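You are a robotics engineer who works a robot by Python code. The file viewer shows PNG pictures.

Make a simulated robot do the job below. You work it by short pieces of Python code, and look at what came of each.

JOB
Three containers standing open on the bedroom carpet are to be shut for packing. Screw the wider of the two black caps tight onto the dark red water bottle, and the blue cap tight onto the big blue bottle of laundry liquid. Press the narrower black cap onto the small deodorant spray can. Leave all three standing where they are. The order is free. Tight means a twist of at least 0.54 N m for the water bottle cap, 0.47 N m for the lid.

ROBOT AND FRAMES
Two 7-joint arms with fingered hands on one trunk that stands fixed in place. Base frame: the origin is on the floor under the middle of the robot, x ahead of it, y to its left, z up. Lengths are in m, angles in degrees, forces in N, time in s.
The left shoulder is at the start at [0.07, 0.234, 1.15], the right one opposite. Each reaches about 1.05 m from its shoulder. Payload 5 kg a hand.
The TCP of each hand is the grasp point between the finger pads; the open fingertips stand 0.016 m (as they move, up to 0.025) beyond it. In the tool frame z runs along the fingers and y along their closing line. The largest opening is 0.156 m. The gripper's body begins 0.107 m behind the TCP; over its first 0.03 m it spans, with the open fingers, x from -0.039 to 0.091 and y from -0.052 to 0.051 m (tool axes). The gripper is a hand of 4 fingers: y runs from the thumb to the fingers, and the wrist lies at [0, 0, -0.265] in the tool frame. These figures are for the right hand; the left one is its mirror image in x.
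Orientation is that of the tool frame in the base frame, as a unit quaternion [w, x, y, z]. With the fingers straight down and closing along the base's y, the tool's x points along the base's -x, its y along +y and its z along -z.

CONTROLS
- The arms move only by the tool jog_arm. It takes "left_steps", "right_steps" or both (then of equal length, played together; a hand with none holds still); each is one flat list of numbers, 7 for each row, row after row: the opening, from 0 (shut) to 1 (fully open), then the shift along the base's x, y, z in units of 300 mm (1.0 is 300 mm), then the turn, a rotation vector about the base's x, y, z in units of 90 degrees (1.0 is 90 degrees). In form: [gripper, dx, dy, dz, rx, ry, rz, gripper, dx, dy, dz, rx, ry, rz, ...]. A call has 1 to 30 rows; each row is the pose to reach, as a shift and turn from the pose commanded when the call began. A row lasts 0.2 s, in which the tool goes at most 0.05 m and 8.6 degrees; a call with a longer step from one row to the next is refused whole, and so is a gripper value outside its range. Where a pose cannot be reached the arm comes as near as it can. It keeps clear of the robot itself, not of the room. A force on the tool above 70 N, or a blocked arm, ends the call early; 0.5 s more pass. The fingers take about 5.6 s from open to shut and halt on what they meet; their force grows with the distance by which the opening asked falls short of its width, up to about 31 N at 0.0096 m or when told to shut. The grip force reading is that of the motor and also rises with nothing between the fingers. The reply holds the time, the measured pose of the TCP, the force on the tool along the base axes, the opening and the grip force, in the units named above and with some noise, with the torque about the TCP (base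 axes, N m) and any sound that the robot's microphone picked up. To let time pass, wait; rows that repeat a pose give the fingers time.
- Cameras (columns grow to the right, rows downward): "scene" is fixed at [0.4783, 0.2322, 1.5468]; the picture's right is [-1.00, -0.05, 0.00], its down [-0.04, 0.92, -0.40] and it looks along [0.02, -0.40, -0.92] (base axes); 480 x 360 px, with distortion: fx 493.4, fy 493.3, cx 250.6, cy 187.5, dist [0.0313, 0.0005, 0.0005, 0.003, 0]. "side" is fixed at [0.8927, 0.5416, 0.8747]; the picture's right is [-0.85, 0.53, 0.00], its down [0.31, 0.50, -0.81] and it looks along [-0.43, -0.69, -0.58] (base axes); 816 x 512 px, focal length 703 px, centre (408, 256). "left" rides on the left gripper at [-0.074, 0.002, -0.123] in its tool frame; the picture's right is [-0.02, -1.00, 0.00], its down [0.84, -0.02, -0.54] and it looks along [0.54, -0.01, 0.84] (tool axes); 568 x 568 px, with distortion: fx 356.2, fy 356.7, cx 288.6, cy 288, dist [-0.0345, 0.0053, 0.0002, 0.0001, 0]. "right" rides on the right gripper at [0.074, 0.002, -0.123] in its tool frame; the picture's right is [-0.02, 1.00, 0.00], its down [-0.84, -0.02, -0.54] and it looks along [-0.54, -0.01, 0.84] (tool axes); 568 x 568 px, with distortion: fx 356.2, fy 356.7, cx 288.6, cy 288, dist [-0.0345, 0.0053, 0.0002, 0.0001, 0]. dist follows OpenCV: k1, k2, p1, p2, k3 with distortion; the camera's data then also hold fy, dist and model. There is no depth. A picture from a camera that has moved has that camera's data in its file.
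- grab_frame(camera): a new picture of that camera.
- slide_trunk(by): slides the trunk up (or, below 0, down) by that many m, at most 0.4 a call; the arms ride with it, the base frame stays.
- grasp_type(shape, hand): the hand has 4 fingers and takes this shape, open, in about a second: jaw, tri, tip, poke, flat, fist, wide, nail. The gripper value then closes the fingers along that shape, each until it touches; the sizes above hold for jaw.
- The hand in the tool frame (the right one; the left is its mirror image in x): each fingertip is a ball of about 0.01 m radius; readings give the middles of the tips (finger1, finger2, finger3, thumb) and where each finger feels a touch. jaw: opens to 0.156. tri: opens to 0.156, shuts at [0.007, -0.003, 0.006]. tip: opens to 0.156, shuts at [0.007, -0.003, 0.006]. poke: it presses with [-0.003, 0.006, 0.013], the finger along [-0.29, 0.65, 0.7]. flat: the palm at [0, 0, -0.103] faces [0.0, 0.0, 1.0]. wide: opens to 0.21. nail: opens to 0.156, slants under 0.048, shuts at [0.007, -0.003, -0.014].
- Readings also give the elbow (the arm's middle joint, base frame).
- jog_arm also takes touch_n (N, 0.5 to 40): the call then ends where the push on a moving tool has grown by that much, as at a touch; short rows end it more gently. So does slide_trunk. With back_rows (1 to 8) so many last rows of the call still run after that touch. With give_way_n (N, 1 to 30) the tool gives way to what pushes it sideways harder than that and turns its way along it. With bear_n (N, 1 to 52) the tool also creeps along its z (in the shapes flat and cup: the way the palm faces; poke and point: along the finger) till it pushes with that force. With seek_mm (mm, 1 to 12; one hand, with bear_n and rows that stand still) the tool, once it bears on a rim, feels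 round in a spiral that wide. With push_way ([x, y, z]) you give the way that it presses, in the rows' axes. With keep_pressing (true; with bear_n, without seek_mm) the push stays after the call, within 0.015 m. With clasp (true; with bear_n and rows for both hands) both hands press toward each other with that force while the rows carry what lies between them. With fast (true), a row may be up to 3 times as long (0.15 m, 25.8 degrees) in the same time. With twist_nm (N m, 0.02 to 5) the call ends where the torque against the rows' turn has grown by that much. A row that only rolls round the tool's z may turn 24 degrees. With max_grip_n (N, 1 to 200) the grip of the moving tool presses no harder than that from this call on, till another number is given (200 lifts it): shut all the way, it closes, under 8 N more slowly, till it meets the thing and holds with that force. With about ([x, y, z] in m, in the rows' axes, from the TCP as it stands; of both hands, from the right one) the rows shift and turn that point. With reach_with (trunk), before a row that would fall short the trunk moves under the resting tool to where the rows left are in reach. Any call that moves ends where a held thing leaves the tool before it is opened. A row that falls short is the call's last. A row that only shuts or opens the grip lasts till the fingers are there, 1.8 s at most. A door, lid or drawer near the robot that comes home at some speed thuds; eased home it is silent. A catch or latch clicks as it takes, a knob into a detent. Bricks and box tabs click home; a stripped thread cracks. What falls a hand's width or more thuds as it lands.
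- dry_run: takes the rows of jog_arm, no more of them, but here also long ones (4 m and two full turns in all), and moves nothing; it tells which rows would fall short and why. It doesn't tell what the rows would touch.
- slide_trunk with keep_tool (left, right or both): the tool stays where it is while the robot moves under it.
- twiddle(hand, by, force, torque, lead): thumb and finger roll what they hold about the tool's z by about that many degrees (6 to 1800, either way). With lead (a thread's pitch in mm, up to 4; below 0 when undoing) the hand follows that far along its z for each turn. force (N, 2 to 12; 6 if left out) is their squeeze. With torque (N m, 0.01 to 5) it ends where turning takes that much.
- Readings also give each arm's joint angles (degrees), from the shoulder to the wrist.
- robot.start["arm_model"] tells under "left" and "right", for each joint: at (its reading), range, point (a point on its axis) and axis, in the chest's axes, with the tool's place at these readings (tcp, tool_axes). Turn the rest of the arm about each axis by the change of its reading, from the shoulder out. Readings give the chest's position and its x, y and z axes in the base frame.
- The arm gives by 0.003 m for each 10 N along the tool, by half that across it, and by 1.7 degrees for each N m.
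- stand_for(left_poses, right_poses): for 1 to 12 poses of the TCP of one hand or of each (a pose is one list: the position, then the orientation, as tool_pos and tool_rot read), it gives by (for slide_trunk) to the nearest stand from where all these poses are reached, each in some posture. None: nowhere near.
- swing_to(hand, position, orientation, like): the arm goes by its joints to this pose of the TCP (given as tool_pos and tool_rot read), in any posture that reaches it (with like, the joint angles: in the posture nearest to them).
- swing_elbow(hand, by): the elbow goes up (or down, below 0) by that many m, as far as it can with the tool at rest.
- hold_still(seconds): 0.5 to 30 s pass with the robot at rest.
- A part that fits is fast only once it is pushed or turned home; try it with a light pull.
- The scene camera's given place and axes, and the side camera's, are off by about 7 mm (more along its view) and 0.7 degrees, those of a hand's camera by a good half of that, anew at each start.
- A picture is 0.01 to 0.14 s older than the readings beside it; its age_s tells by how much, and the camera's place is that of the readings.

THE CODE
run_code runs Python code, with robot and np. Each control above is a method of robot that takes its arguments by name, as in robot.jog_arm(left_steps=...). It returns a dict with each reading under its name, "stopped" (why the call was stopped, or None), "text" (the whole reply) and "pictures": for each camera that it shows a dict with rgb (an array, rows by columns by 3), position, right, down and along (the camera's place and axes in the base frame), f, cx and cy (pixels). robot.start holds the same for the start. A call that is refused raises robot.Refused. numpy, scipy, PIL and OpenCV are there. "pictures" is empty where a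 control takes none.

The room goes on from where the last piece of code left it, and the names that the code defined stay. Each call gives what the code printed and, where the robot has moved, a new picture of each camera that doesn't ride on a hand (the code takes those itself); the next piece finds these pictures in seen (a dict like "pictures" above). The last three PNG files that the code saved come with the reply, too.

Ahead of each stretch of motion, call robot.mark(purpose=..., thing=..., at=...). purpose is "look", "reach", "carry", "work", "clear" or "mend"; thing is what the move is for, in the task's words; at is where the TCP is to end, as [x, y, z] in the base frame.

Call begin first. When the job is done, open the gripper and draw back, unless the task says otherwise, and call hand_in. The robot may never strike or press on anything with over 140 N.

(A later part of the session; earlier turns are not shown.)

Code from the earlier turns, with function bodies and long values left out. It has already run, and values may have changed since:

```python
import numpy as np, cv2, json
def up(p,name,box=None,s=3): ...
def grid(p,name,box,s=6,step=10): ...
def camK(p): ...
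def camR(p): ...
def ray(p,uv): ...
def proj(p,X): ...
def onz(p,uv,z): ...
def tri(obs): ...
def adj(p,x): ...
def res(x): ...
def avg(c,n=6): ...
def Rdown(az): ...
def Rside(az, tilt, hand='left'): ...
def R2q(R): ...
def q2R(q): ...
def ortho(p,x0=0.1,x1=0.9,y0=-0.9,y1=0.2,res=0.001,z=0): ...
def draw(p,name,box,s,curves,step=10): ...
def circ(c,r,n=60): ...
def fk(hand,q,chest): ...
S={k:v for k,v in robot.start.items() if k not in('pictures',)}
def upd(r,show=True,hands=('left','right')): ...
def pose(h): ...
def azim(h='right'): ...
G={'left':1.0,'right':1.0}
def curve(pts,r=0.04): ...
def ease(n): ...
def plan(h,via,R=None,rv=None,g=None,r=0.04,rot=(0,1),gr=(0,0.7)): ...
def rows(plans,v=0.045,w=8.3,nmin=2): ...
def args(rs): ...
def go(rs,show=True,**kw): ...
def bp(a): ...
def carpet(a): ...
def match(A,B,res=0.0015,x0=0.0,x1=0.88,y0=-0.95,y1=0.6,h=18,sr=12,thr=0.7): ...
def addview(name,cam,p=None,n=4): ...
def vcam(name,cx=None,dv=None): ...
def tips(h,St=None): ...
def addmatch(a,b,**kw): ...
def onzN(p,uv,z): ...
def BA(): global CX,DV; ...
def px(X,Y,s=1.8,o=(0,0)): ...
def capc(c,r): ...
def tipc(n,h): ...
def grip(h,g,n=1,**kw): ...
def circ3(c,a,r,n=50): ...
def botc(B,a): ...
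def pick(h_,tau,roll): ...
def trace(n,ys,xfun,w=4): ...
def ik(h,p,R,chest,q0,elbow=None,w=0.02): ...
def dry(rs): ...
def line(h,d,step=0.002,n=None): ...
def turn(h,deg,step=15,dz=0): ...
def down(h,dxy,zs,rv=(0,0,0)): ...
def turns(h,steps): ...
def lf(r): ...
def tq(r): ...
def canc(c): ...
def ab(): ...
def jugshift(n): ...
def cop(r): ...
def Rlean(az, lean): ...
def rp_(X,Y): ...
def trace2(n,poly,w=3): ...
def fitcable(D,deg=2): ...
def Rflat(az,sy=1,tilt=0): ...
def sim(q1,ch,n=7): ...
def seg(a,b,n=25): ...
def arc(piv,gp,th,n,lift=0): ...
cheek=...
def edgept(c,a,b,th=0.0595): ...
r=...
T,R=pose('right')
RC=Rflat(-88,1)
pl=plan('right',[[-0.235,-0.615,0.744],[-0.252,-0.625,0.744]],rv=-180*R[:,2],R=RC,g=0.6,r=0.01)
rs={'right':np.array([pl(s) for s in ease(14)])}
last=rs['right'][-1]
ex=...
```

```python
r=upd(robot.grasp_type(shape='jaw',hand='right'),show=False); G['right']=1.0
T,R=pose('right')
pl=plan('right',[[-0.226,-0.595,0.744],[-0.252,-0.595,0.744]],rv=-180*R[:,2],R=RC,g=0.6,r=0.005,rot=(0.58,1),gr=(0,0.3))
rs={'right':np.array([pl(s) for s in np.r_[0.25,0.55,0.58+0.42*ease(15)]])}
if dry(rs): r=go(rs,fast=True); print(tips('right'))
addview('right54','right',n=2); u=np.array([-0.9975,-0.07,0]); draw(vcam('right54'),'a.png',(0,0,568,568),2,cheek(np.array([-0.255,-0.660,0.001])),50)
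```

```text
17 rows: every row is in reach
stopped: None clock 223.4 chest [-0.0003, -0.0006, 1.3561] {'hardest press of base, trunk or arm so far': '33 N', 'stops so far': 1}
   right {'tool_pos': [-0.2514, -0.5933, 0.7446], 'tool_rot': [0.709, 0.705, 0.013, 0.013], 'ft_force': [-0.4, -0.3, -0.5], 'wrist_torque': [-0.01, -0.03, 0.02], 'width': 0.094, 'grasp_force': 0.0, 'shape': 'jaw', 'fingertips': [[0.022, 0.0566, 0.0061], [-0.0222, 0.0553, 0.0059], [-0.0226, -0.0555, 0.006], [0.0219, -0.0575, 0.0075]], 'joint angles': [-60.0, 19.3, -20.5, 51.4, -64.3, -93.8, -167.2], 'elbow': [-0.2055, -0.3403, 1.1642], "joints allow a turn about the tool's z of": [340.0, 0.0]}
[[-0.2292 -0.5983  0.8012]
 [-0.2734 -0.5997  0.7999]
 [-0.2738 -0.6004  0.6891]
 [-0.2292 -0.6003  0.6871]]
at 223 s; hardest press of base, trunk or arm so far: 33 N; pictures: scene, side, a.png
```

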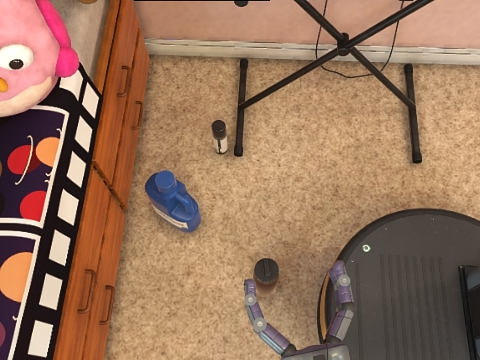

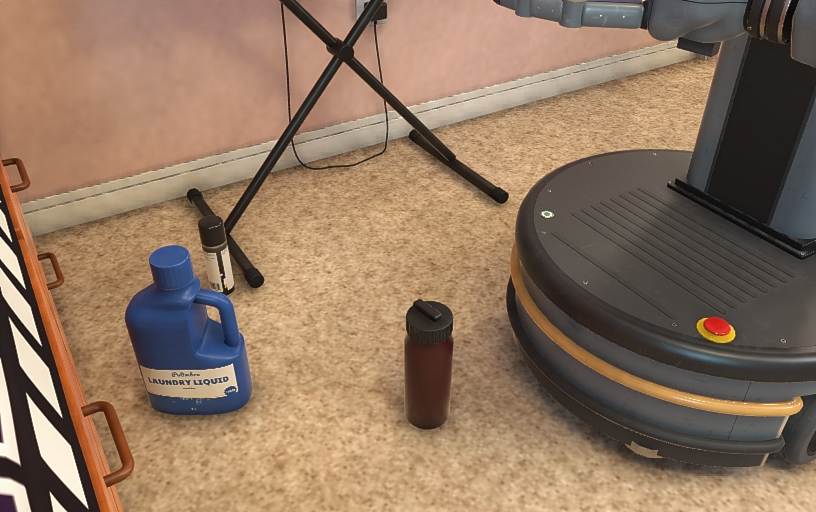

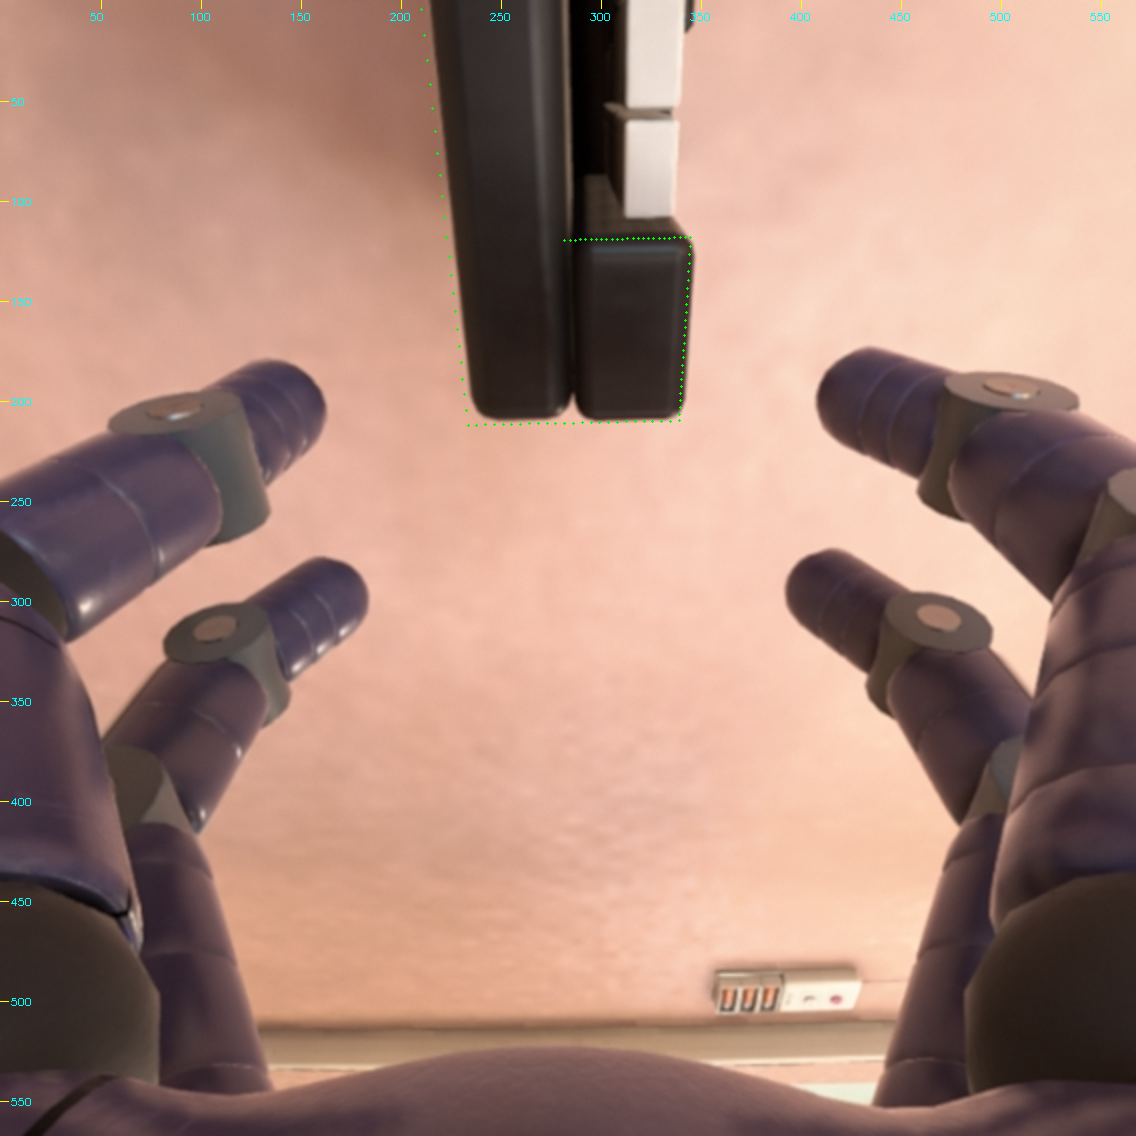

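```python
print(pose('right'), G)
robot.mark(purpose='mend', thing='keyboard on the stand', at=[-0.251,-0.697,0.744])
rs=rows({'right':plan('right',[[-0.251,-0.697,0.744]],R=RC)},v=0.02)
if dry(rs):
    r=go(rs,touch_n=8)
print(pose('right')); print(tips('right'))
```

```text
(array([-0.2514, -0.5933,  0.7446]), array([[ 0.9993, -0.0001,  0.0368],
       [ 0.0368,  0.0057, -0.9993],
       [-0.0001,  1.    ,  0.0057]])) {'left': 0.85, 'right': 0.6}
7 rows: every row is in reach
stopped: None clock 228.0 chest [-0.0003, -0.0007, 1.3561] {'hardest press of base, trunk or arm so far': '33 N', 'stops so far': 1}
   right {'tool_pos': [-0.2519, -0.6987, 0.7423], 'tool_rot': [0.705, 0.709, 0.012, 0.015], 'ft_force': [0.3, -0.5, -0.1], 'wrist_torque': [-0.01, -0.01, 0.0], 'width': 0.094, 'grasp_force': 0.2, 'shape': 'jaw', 'fingertips': [[0.022, 0.0566, 0.0061], [-0.0222, 0.0553, 0.0059], [-0.0226, -0.0555, 0.006], [0.0219, -0.0575, 0.0075]], 'joint angles': [-57.0, 25.3, -19.0, 43.4, -61.4, -84.2, -163.4], 'elbow': [-0.1812, -0.3737, 1.1564], "joints allow a turn about the tool's z of": [330.0, -10.0]}
(array([-0.2519, -0.6987,  0.7423]), array([[ 0.9993, -0.0041,  0.0382],
       [ 0.0382, -0.0057, -0.9993],
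       [ 0.0043,  1.    , -0.0056]]))
[[-0.2299 -0.7043  0.799 ]
 [-0.2741 -0.7058  0.7975]
 [-0.274  -0.7052  0.6867]
 [-0.2295 -0.705   0.6849]]
at 228 s; hardest press of base, trunk or arm so far: 33 N; pictures: scene, side
```

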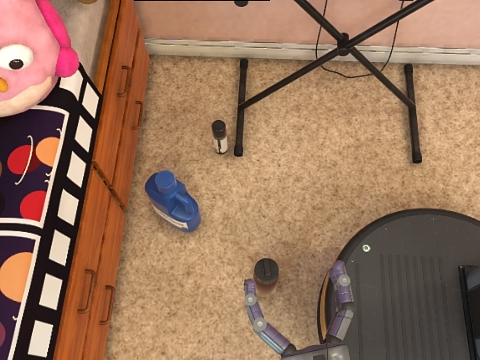

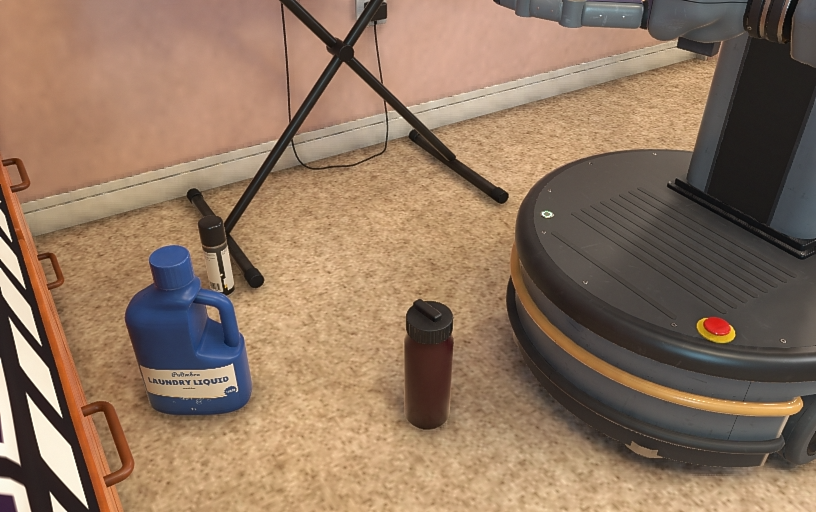

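```python
grip('right',0.0,n=2)
print(tips('right'))
print({k:v for k,v in S.items() if k not in ('pictures','text')}.get('right'))
from PIL import Image
f=robot.grab_frame(camera='right')
Image.fromarray(f['pictures']['right']['rgb']).save('/tmp/r.png')
```

```text
stopped: None clock 232.3 chest [-0.0004, -0.0009, 1.3561] {'hardest press of base, trunk or arm so far': '33 N', 'stops so far': 1}
   right {'tool_pos': [-0.2518, -0.699, 0.7424], 'tool_rot': [0.705, 0.709, 0.012, 0.014], 'ft_force': [1.0, -2.4, 0.6], 'mean force': [-0.05, -0.32, -0.09], 'wrist_torque': [-0.02, 0.03, -0.03], 'width': 0.0346, 'grasp_force': 31.2, 'shape': 'jaw', 'fingertips': [[0.0216, 0.0405, 0.0063], [-0.0225, 0.0075, 0.0052], [-0.0222, -0.0051, 0.0064], [0.022, -0.0343, 0.0054]], 'touch': [[0.0216, 0.0338, 0.0064], None, None, [0.0221, -0.0278, 0.0062]], 'joint angles': [-57.0, 25.4, -18.9, 43.5, -61.3, -84.2, -163.5], 'elbow': [-0.1825, -0.3745, 1.1578], "joints allow a turn about the tool's z of": [330.0, -10.0]}
[[-0.2301 -0.7047  0.7829]
 [-0.2741 -0.7051  0.7498]
 [-0.2737 -0.7062  0.7372]
 [-0.2295 -0.7034  0.7081]]
None
at 232 s; hardest press of base, trunk or arm so far: 33 N; pictures: scene, side, r.png
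```

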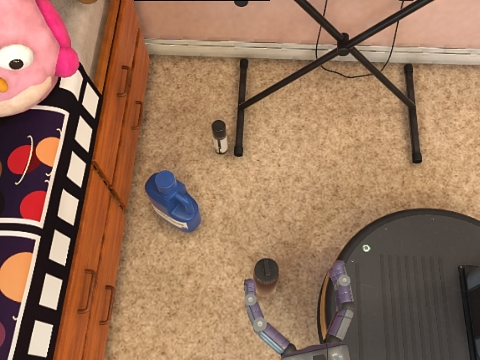

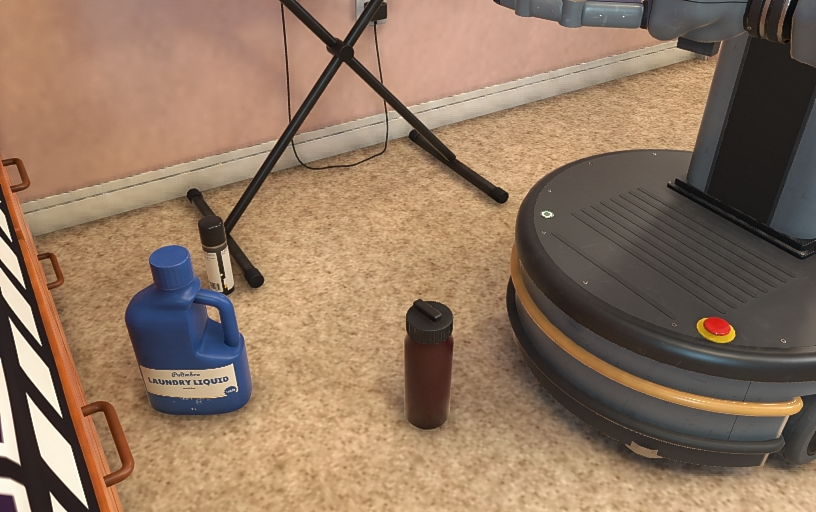

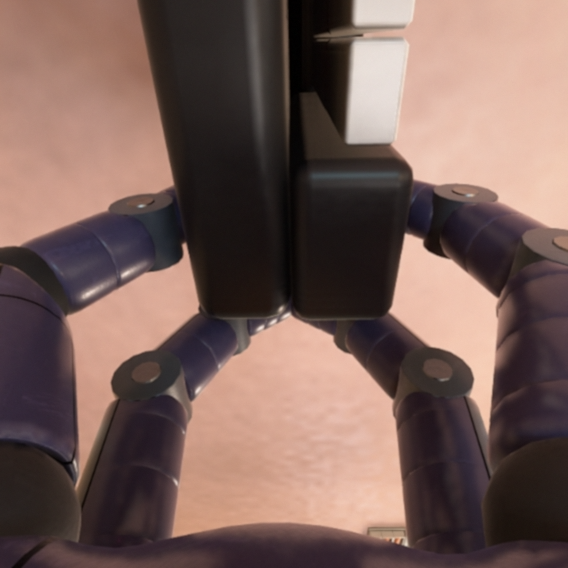

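```python
import inspect
rs=arc([0.54,-0.745],None,-0.077,11,lift=0.002)
print({k:np.round(np.array(v).reshape(-1,7)[[0,-1]],4) for k,v in rs.items()})
robot.mark(purpose='mend', thing='keyboard on the stand', at=[-0.246,-0.638,0.745])
a=np.array(list(rs.values())[0]).reshape(-1,7)
assert 0.18<a[-1,2]<0.22 and a[-1,0]==0
if dry(rs):
    r=go(rs,touch_n=25)
print(tips('right'))
f=robot.grab_frame(camera='right')
Image.fromarray(f['pictures']['right']['rgb']).save('/tmp/r.png')
```

```text
{'right': array([[ 0.    ,  0.0005,  0.0086,  0.0009,  0.    ,  0.    , -0.0021],
       [ 0.    ,  0.0196,  0.2026,  0.0067,  0.    ,  0.    , -0.049 ]])}
11 rows: every row is in reach
stopped: None clock 235.2 chest [-0.0005, -0.0007, 1.3574] {'hardest press of base, trunk or arm so far': '33 N', 'stops so far': 1}
   right {'tool_pos': [-0.2454, -0.6418, 0.7419], 'tool_rot': [0.704, 0.709, -0.014, -0.016], 'ft_force': [1.6, -5.5, -1.5], 'wrist_torque': [-0.07, 0.04, -0.13], 'width': 0.0346, 'grasp_force': 31.3, 'shape': 'jaw', 'fingertips': [[0.0217, 0.0394, 0.0059], [-0.0225, 0.0075, 0.0052], [-0.0222, -0.0051, 0.0064], [0.0225, -0.0354, 0.0063]], 'touch': [[0.022, 0.0336, 0.0059], None, None, [0.022, -0.0292, 0.0057]], 'joint angles': [-60.4, 22.6, -17.7, 54.2, -59.3, -89.4, -170.3], 'elbow': [-0.2003, -0.3588, 1.167], "joints allow a turn about the tool's z of": [340.0, 0.0]}
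[[-0.2239 -0.6489  0.7812]
 [-0.2681 -0.6461  0.7494]
 [-0.2679 -0.6472  0.7368]
 [-0.2233 -0.6488  0.7064]]
at 235 s; hardest press of base, trunk or arm so far: 33 N; pictures: scene, side, r.png
```

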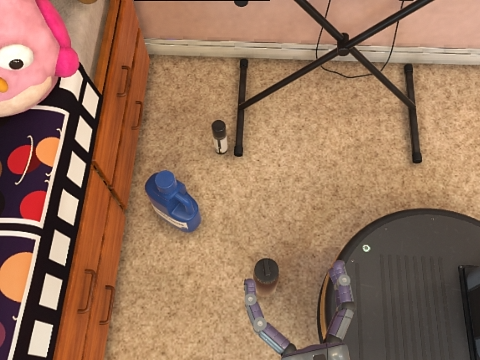

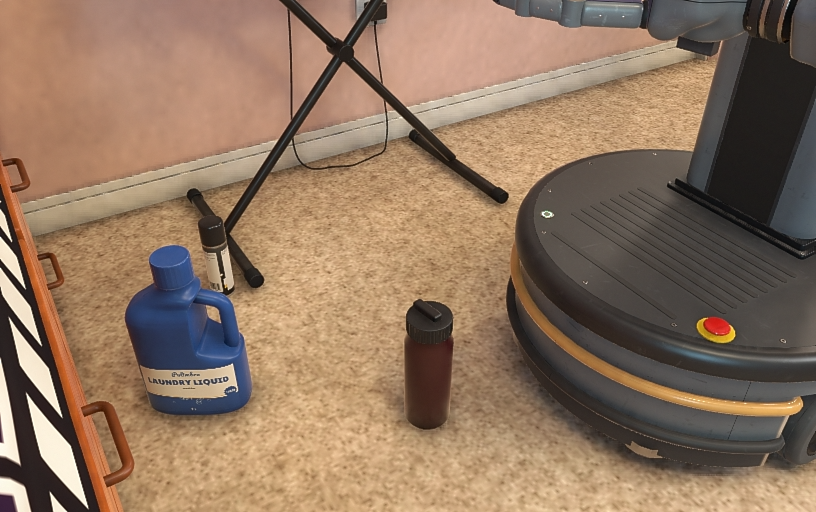

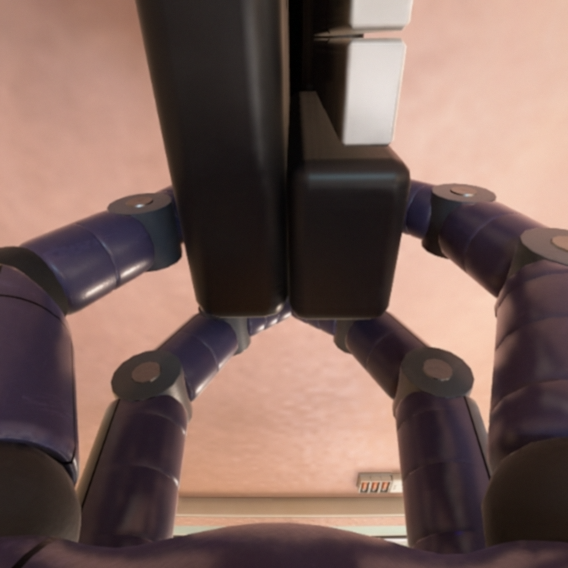

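```python
def cab(img):
    g=img.astype(float).mean(2); out=[]
    for y in (30,45,60,75,90,105):
        seg=g[y-2:y+3,278:303].mean(0); w=np.clip(np.median(seg)-seg-10,0,None)
        out.append(round(278+(w*np.arange(len(w))).sum()/w.sum(),1))
    return out
print(cab(robot.start['pictures']['side']['rgb']))
print(cab(seen['side']['rgb']))
A=np.concatenate([robot.start['pictures']['side']['rgb'][:300,150:550],seen['side']['rgb'][:300,150:550]],1)
Image.fromarray(A).resize((1600,600),Image.LANCZOS).save('/tmp/cmp.png')
```

```text
[np.float64(293.1), np.float64(293.5), np.float64(294.4), np.float64(294.5), np.float64(294.6), np.float64(298.0)]
[np.float64(289.4), np.float64(289.9), np.float64(290.5), np.float64(290.7), np.float64(291.0), np.float64(295.8)]
at 235 s; hardest press of base, trunk or arm so far: 33 N; pictures: cmp.png
```

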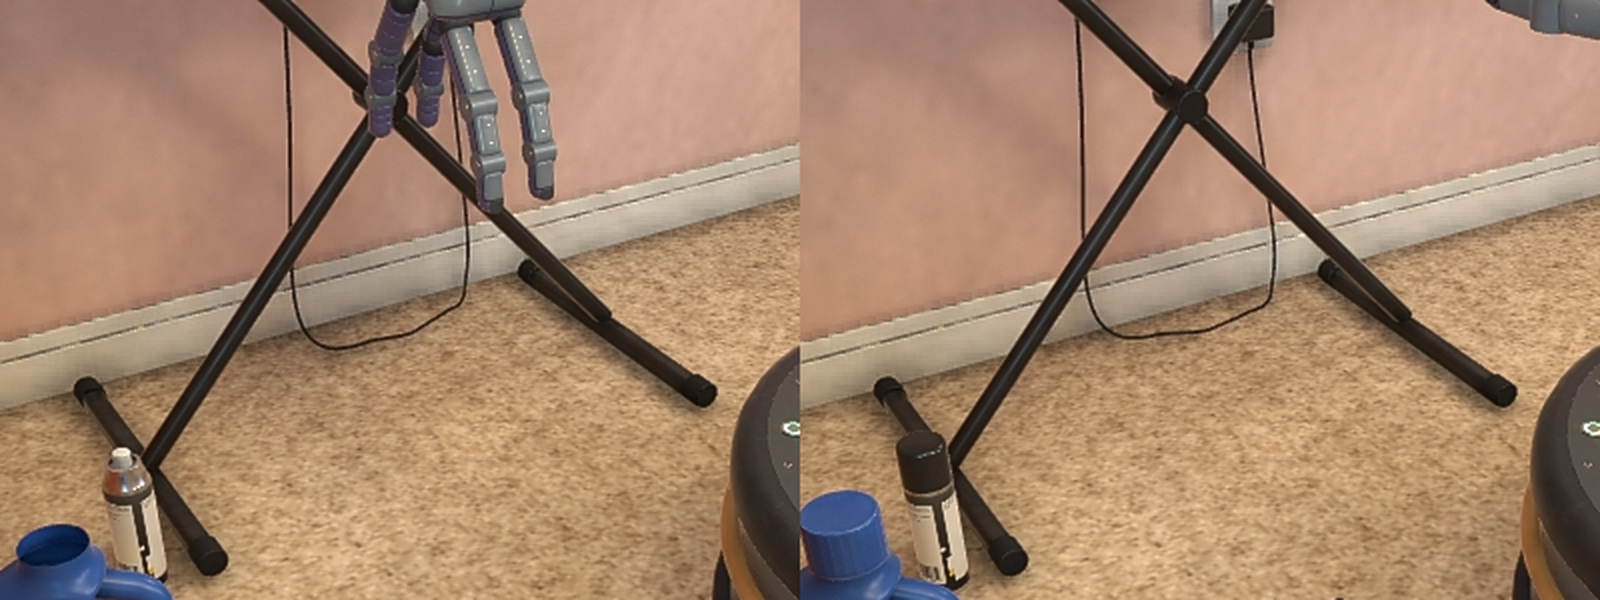

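```python
robot.mark(purpose='clear', thing='keyboard on the stand', at=[-0.235,-0.52,0.745])
grip('right',0.66)
t=tips('right'); print(t)
ok = t[0,2]>0.79 and t[3,2]<0.697
print(ok)
if ok:
    p,R=pose('right')
    rs=rows({'right':plan('right',[[-0.235,-0.52,0.745]])},v=0.03)
    print(np.round(np.array(rs['right']).reshape(-1,7)[[0,-1]],3))
    if dry(rs):
        r=go(rs)
        f=robot.grab_frame(camera='right')
        Image.fromarray(f['pictures']['right']['rgb']).save('/tmp/r.png')
```

```text
stopped: None clock 237.8 chest [0.0005, 0.0007, 1.3577] {'hardest press of base, trunk or arm so far': '33 N', 'stops so far': 1}
   right {'tool_pos': [-0.2453, -0.6419, 0.7416], 'tool_rot': [0.704, 0.709, -0.014, -0.016], 'ft_force': [-0.4, -0.1, 0.7], 'mean force': [0.05, 0.04, 0.16], 'wrist_torque': [0.02, 0.03, -0.01], 'width': 0.1071, 'grasp_force': 0.0, 'shape': 'jaw', 'fingertips': [[0.0224, 0.0638, 0.0055], [-0.0211, 0.0611, 0.0062], [-0.0221, -0.0609, 0.0067], [0.0234, -0.0604, 0.006]], 'joint angles': [-60.3, 22.6, -17.8, 53.9, -59.2, -89.3, -170.2], 'elbow': [-0.2003, -0.3588, 1.167], "joints allow a turn about the tool's z of": [340.0, 0.0]}
[[-0.223  -0.6488  0.8053]
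 [-0.2665 -0.6476  0.8027]
 [-0.2678 -0.6472  0.6807]
 [-0.2223 -0.6485  0.6811]]
True
[[0.66  0.003 0.037 0.001 0.    0.    0.   ]
 [0.66  0.034 0.406 0.011 0.    0.    0.   ]]
6 rows: every row is in reach
stopped: None clock 239.5 chest [0.0005, 0.0008, 1.358] {'hardest press of base, trunk or arm so far': '33 N', 'stops so far': 1}
   right {'tool_pos': [-0.2333, -0.5158, 0.7483], 'tool_rot': [0.704, 0.709, -0.014, -0.016], 'ft_force': [0.2, 0.5, 0.3], 'wrist_torque': [-0.01, -0.03, 0.0], 'width': 0.1044, 'grasp_force': 0.1, 'shape': 'jaw', 'fingertips': [[0.0226, 0.0605, 0.0065], [-0.0211, 0.0611, 0.0062], [-0.0221, -0.0609, 0.0067], [0.0234, -0.0604, 0.006]], 'joint angles': [-61.0, 18.3, -26.8, 61.9, -58.2, -102.5, -172.7], 'elbow': [-0.2112, -0.3262, 1.1662], "joints allow a turn about the tool's z of": [340.0, 0.0]}
at 239 s; hardest press of base, trunk or arm so far: 33 N; pictures: scene, side, r.png
```

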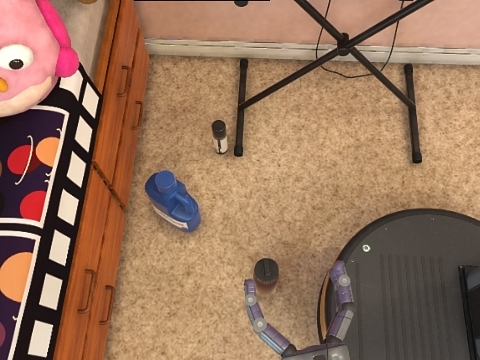

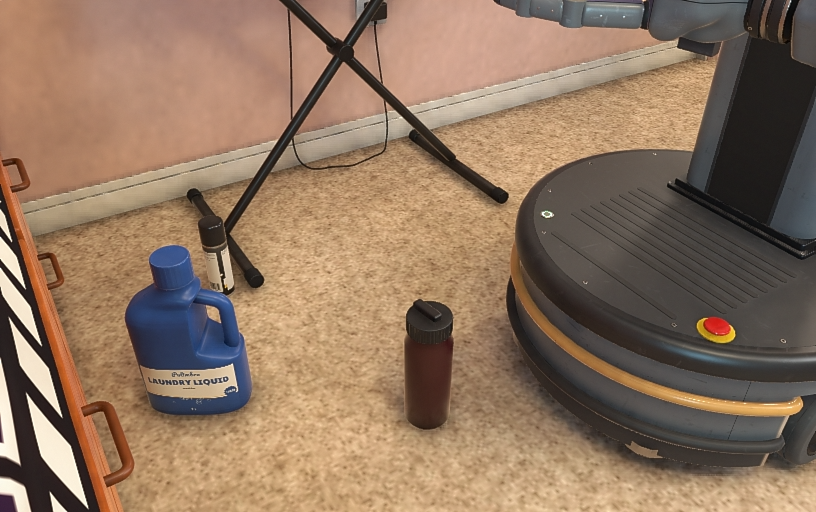

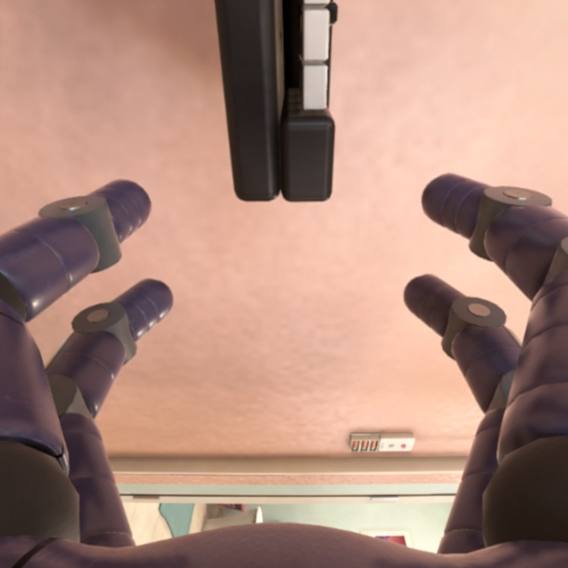

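```python
s0=robot.start['pictures']['side']['rgb']; s1=robot.grab_frame(camera='side')['pictures']['side']['rgb']
A=np.concatenate([s0[190:450,100:500],s1[190:450,100:500]],1)
Image.fromarray(A).resize((1600,520),Image.LANCZOS).save('/tmp/cmp.png')
c0=robot.start['pictures']['scene']['rgb']; c1=robot.grab_frame(camera='scene')['pictures']['scene']['rgb']
Image.fromarray(np.concatenate([c0,c1],1)).resize((1600,600),Image.LANCZOS).save('/tmp/cmp2.png')
Image.fromarray(robot.grab_frame(camera='left')['pictures']['left']['rgb']).save('/tmp/l.png')
```

```text
at 239 s; hardest press of base, trunk or arm so far: 33 N; pictures: cmp.png, cmp2.png, l.png
```

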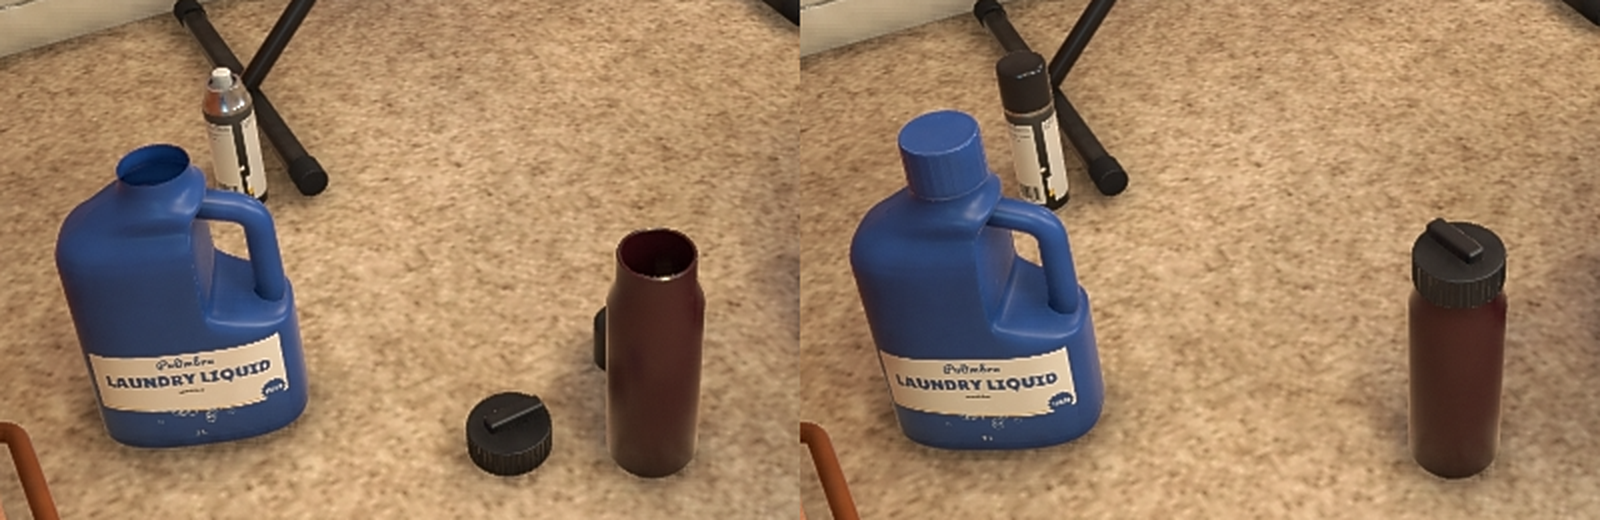

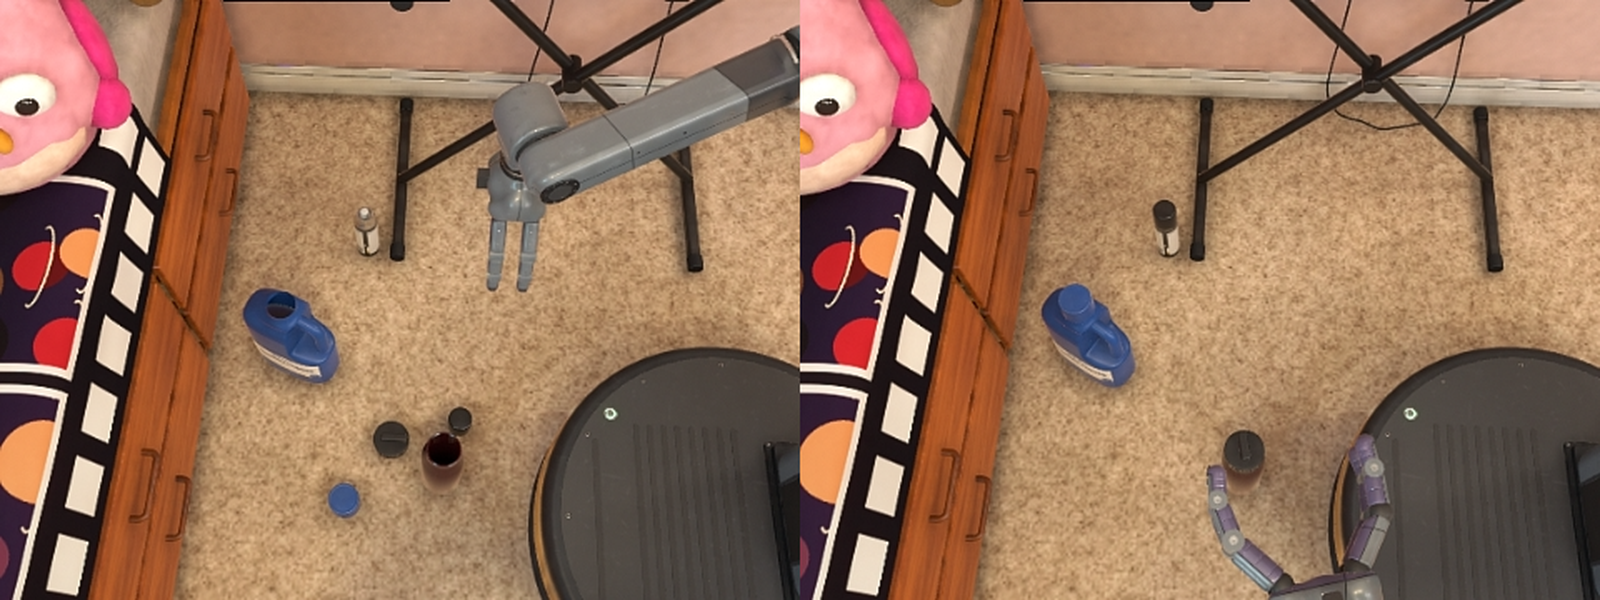

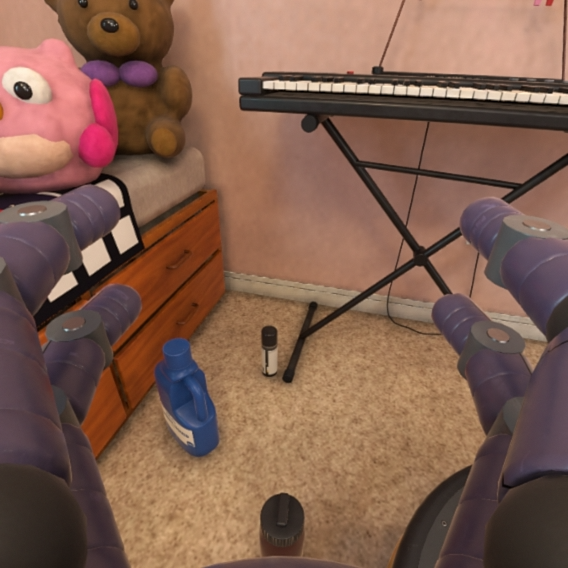

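Request:
hand_in()

```text
Handed in.
```

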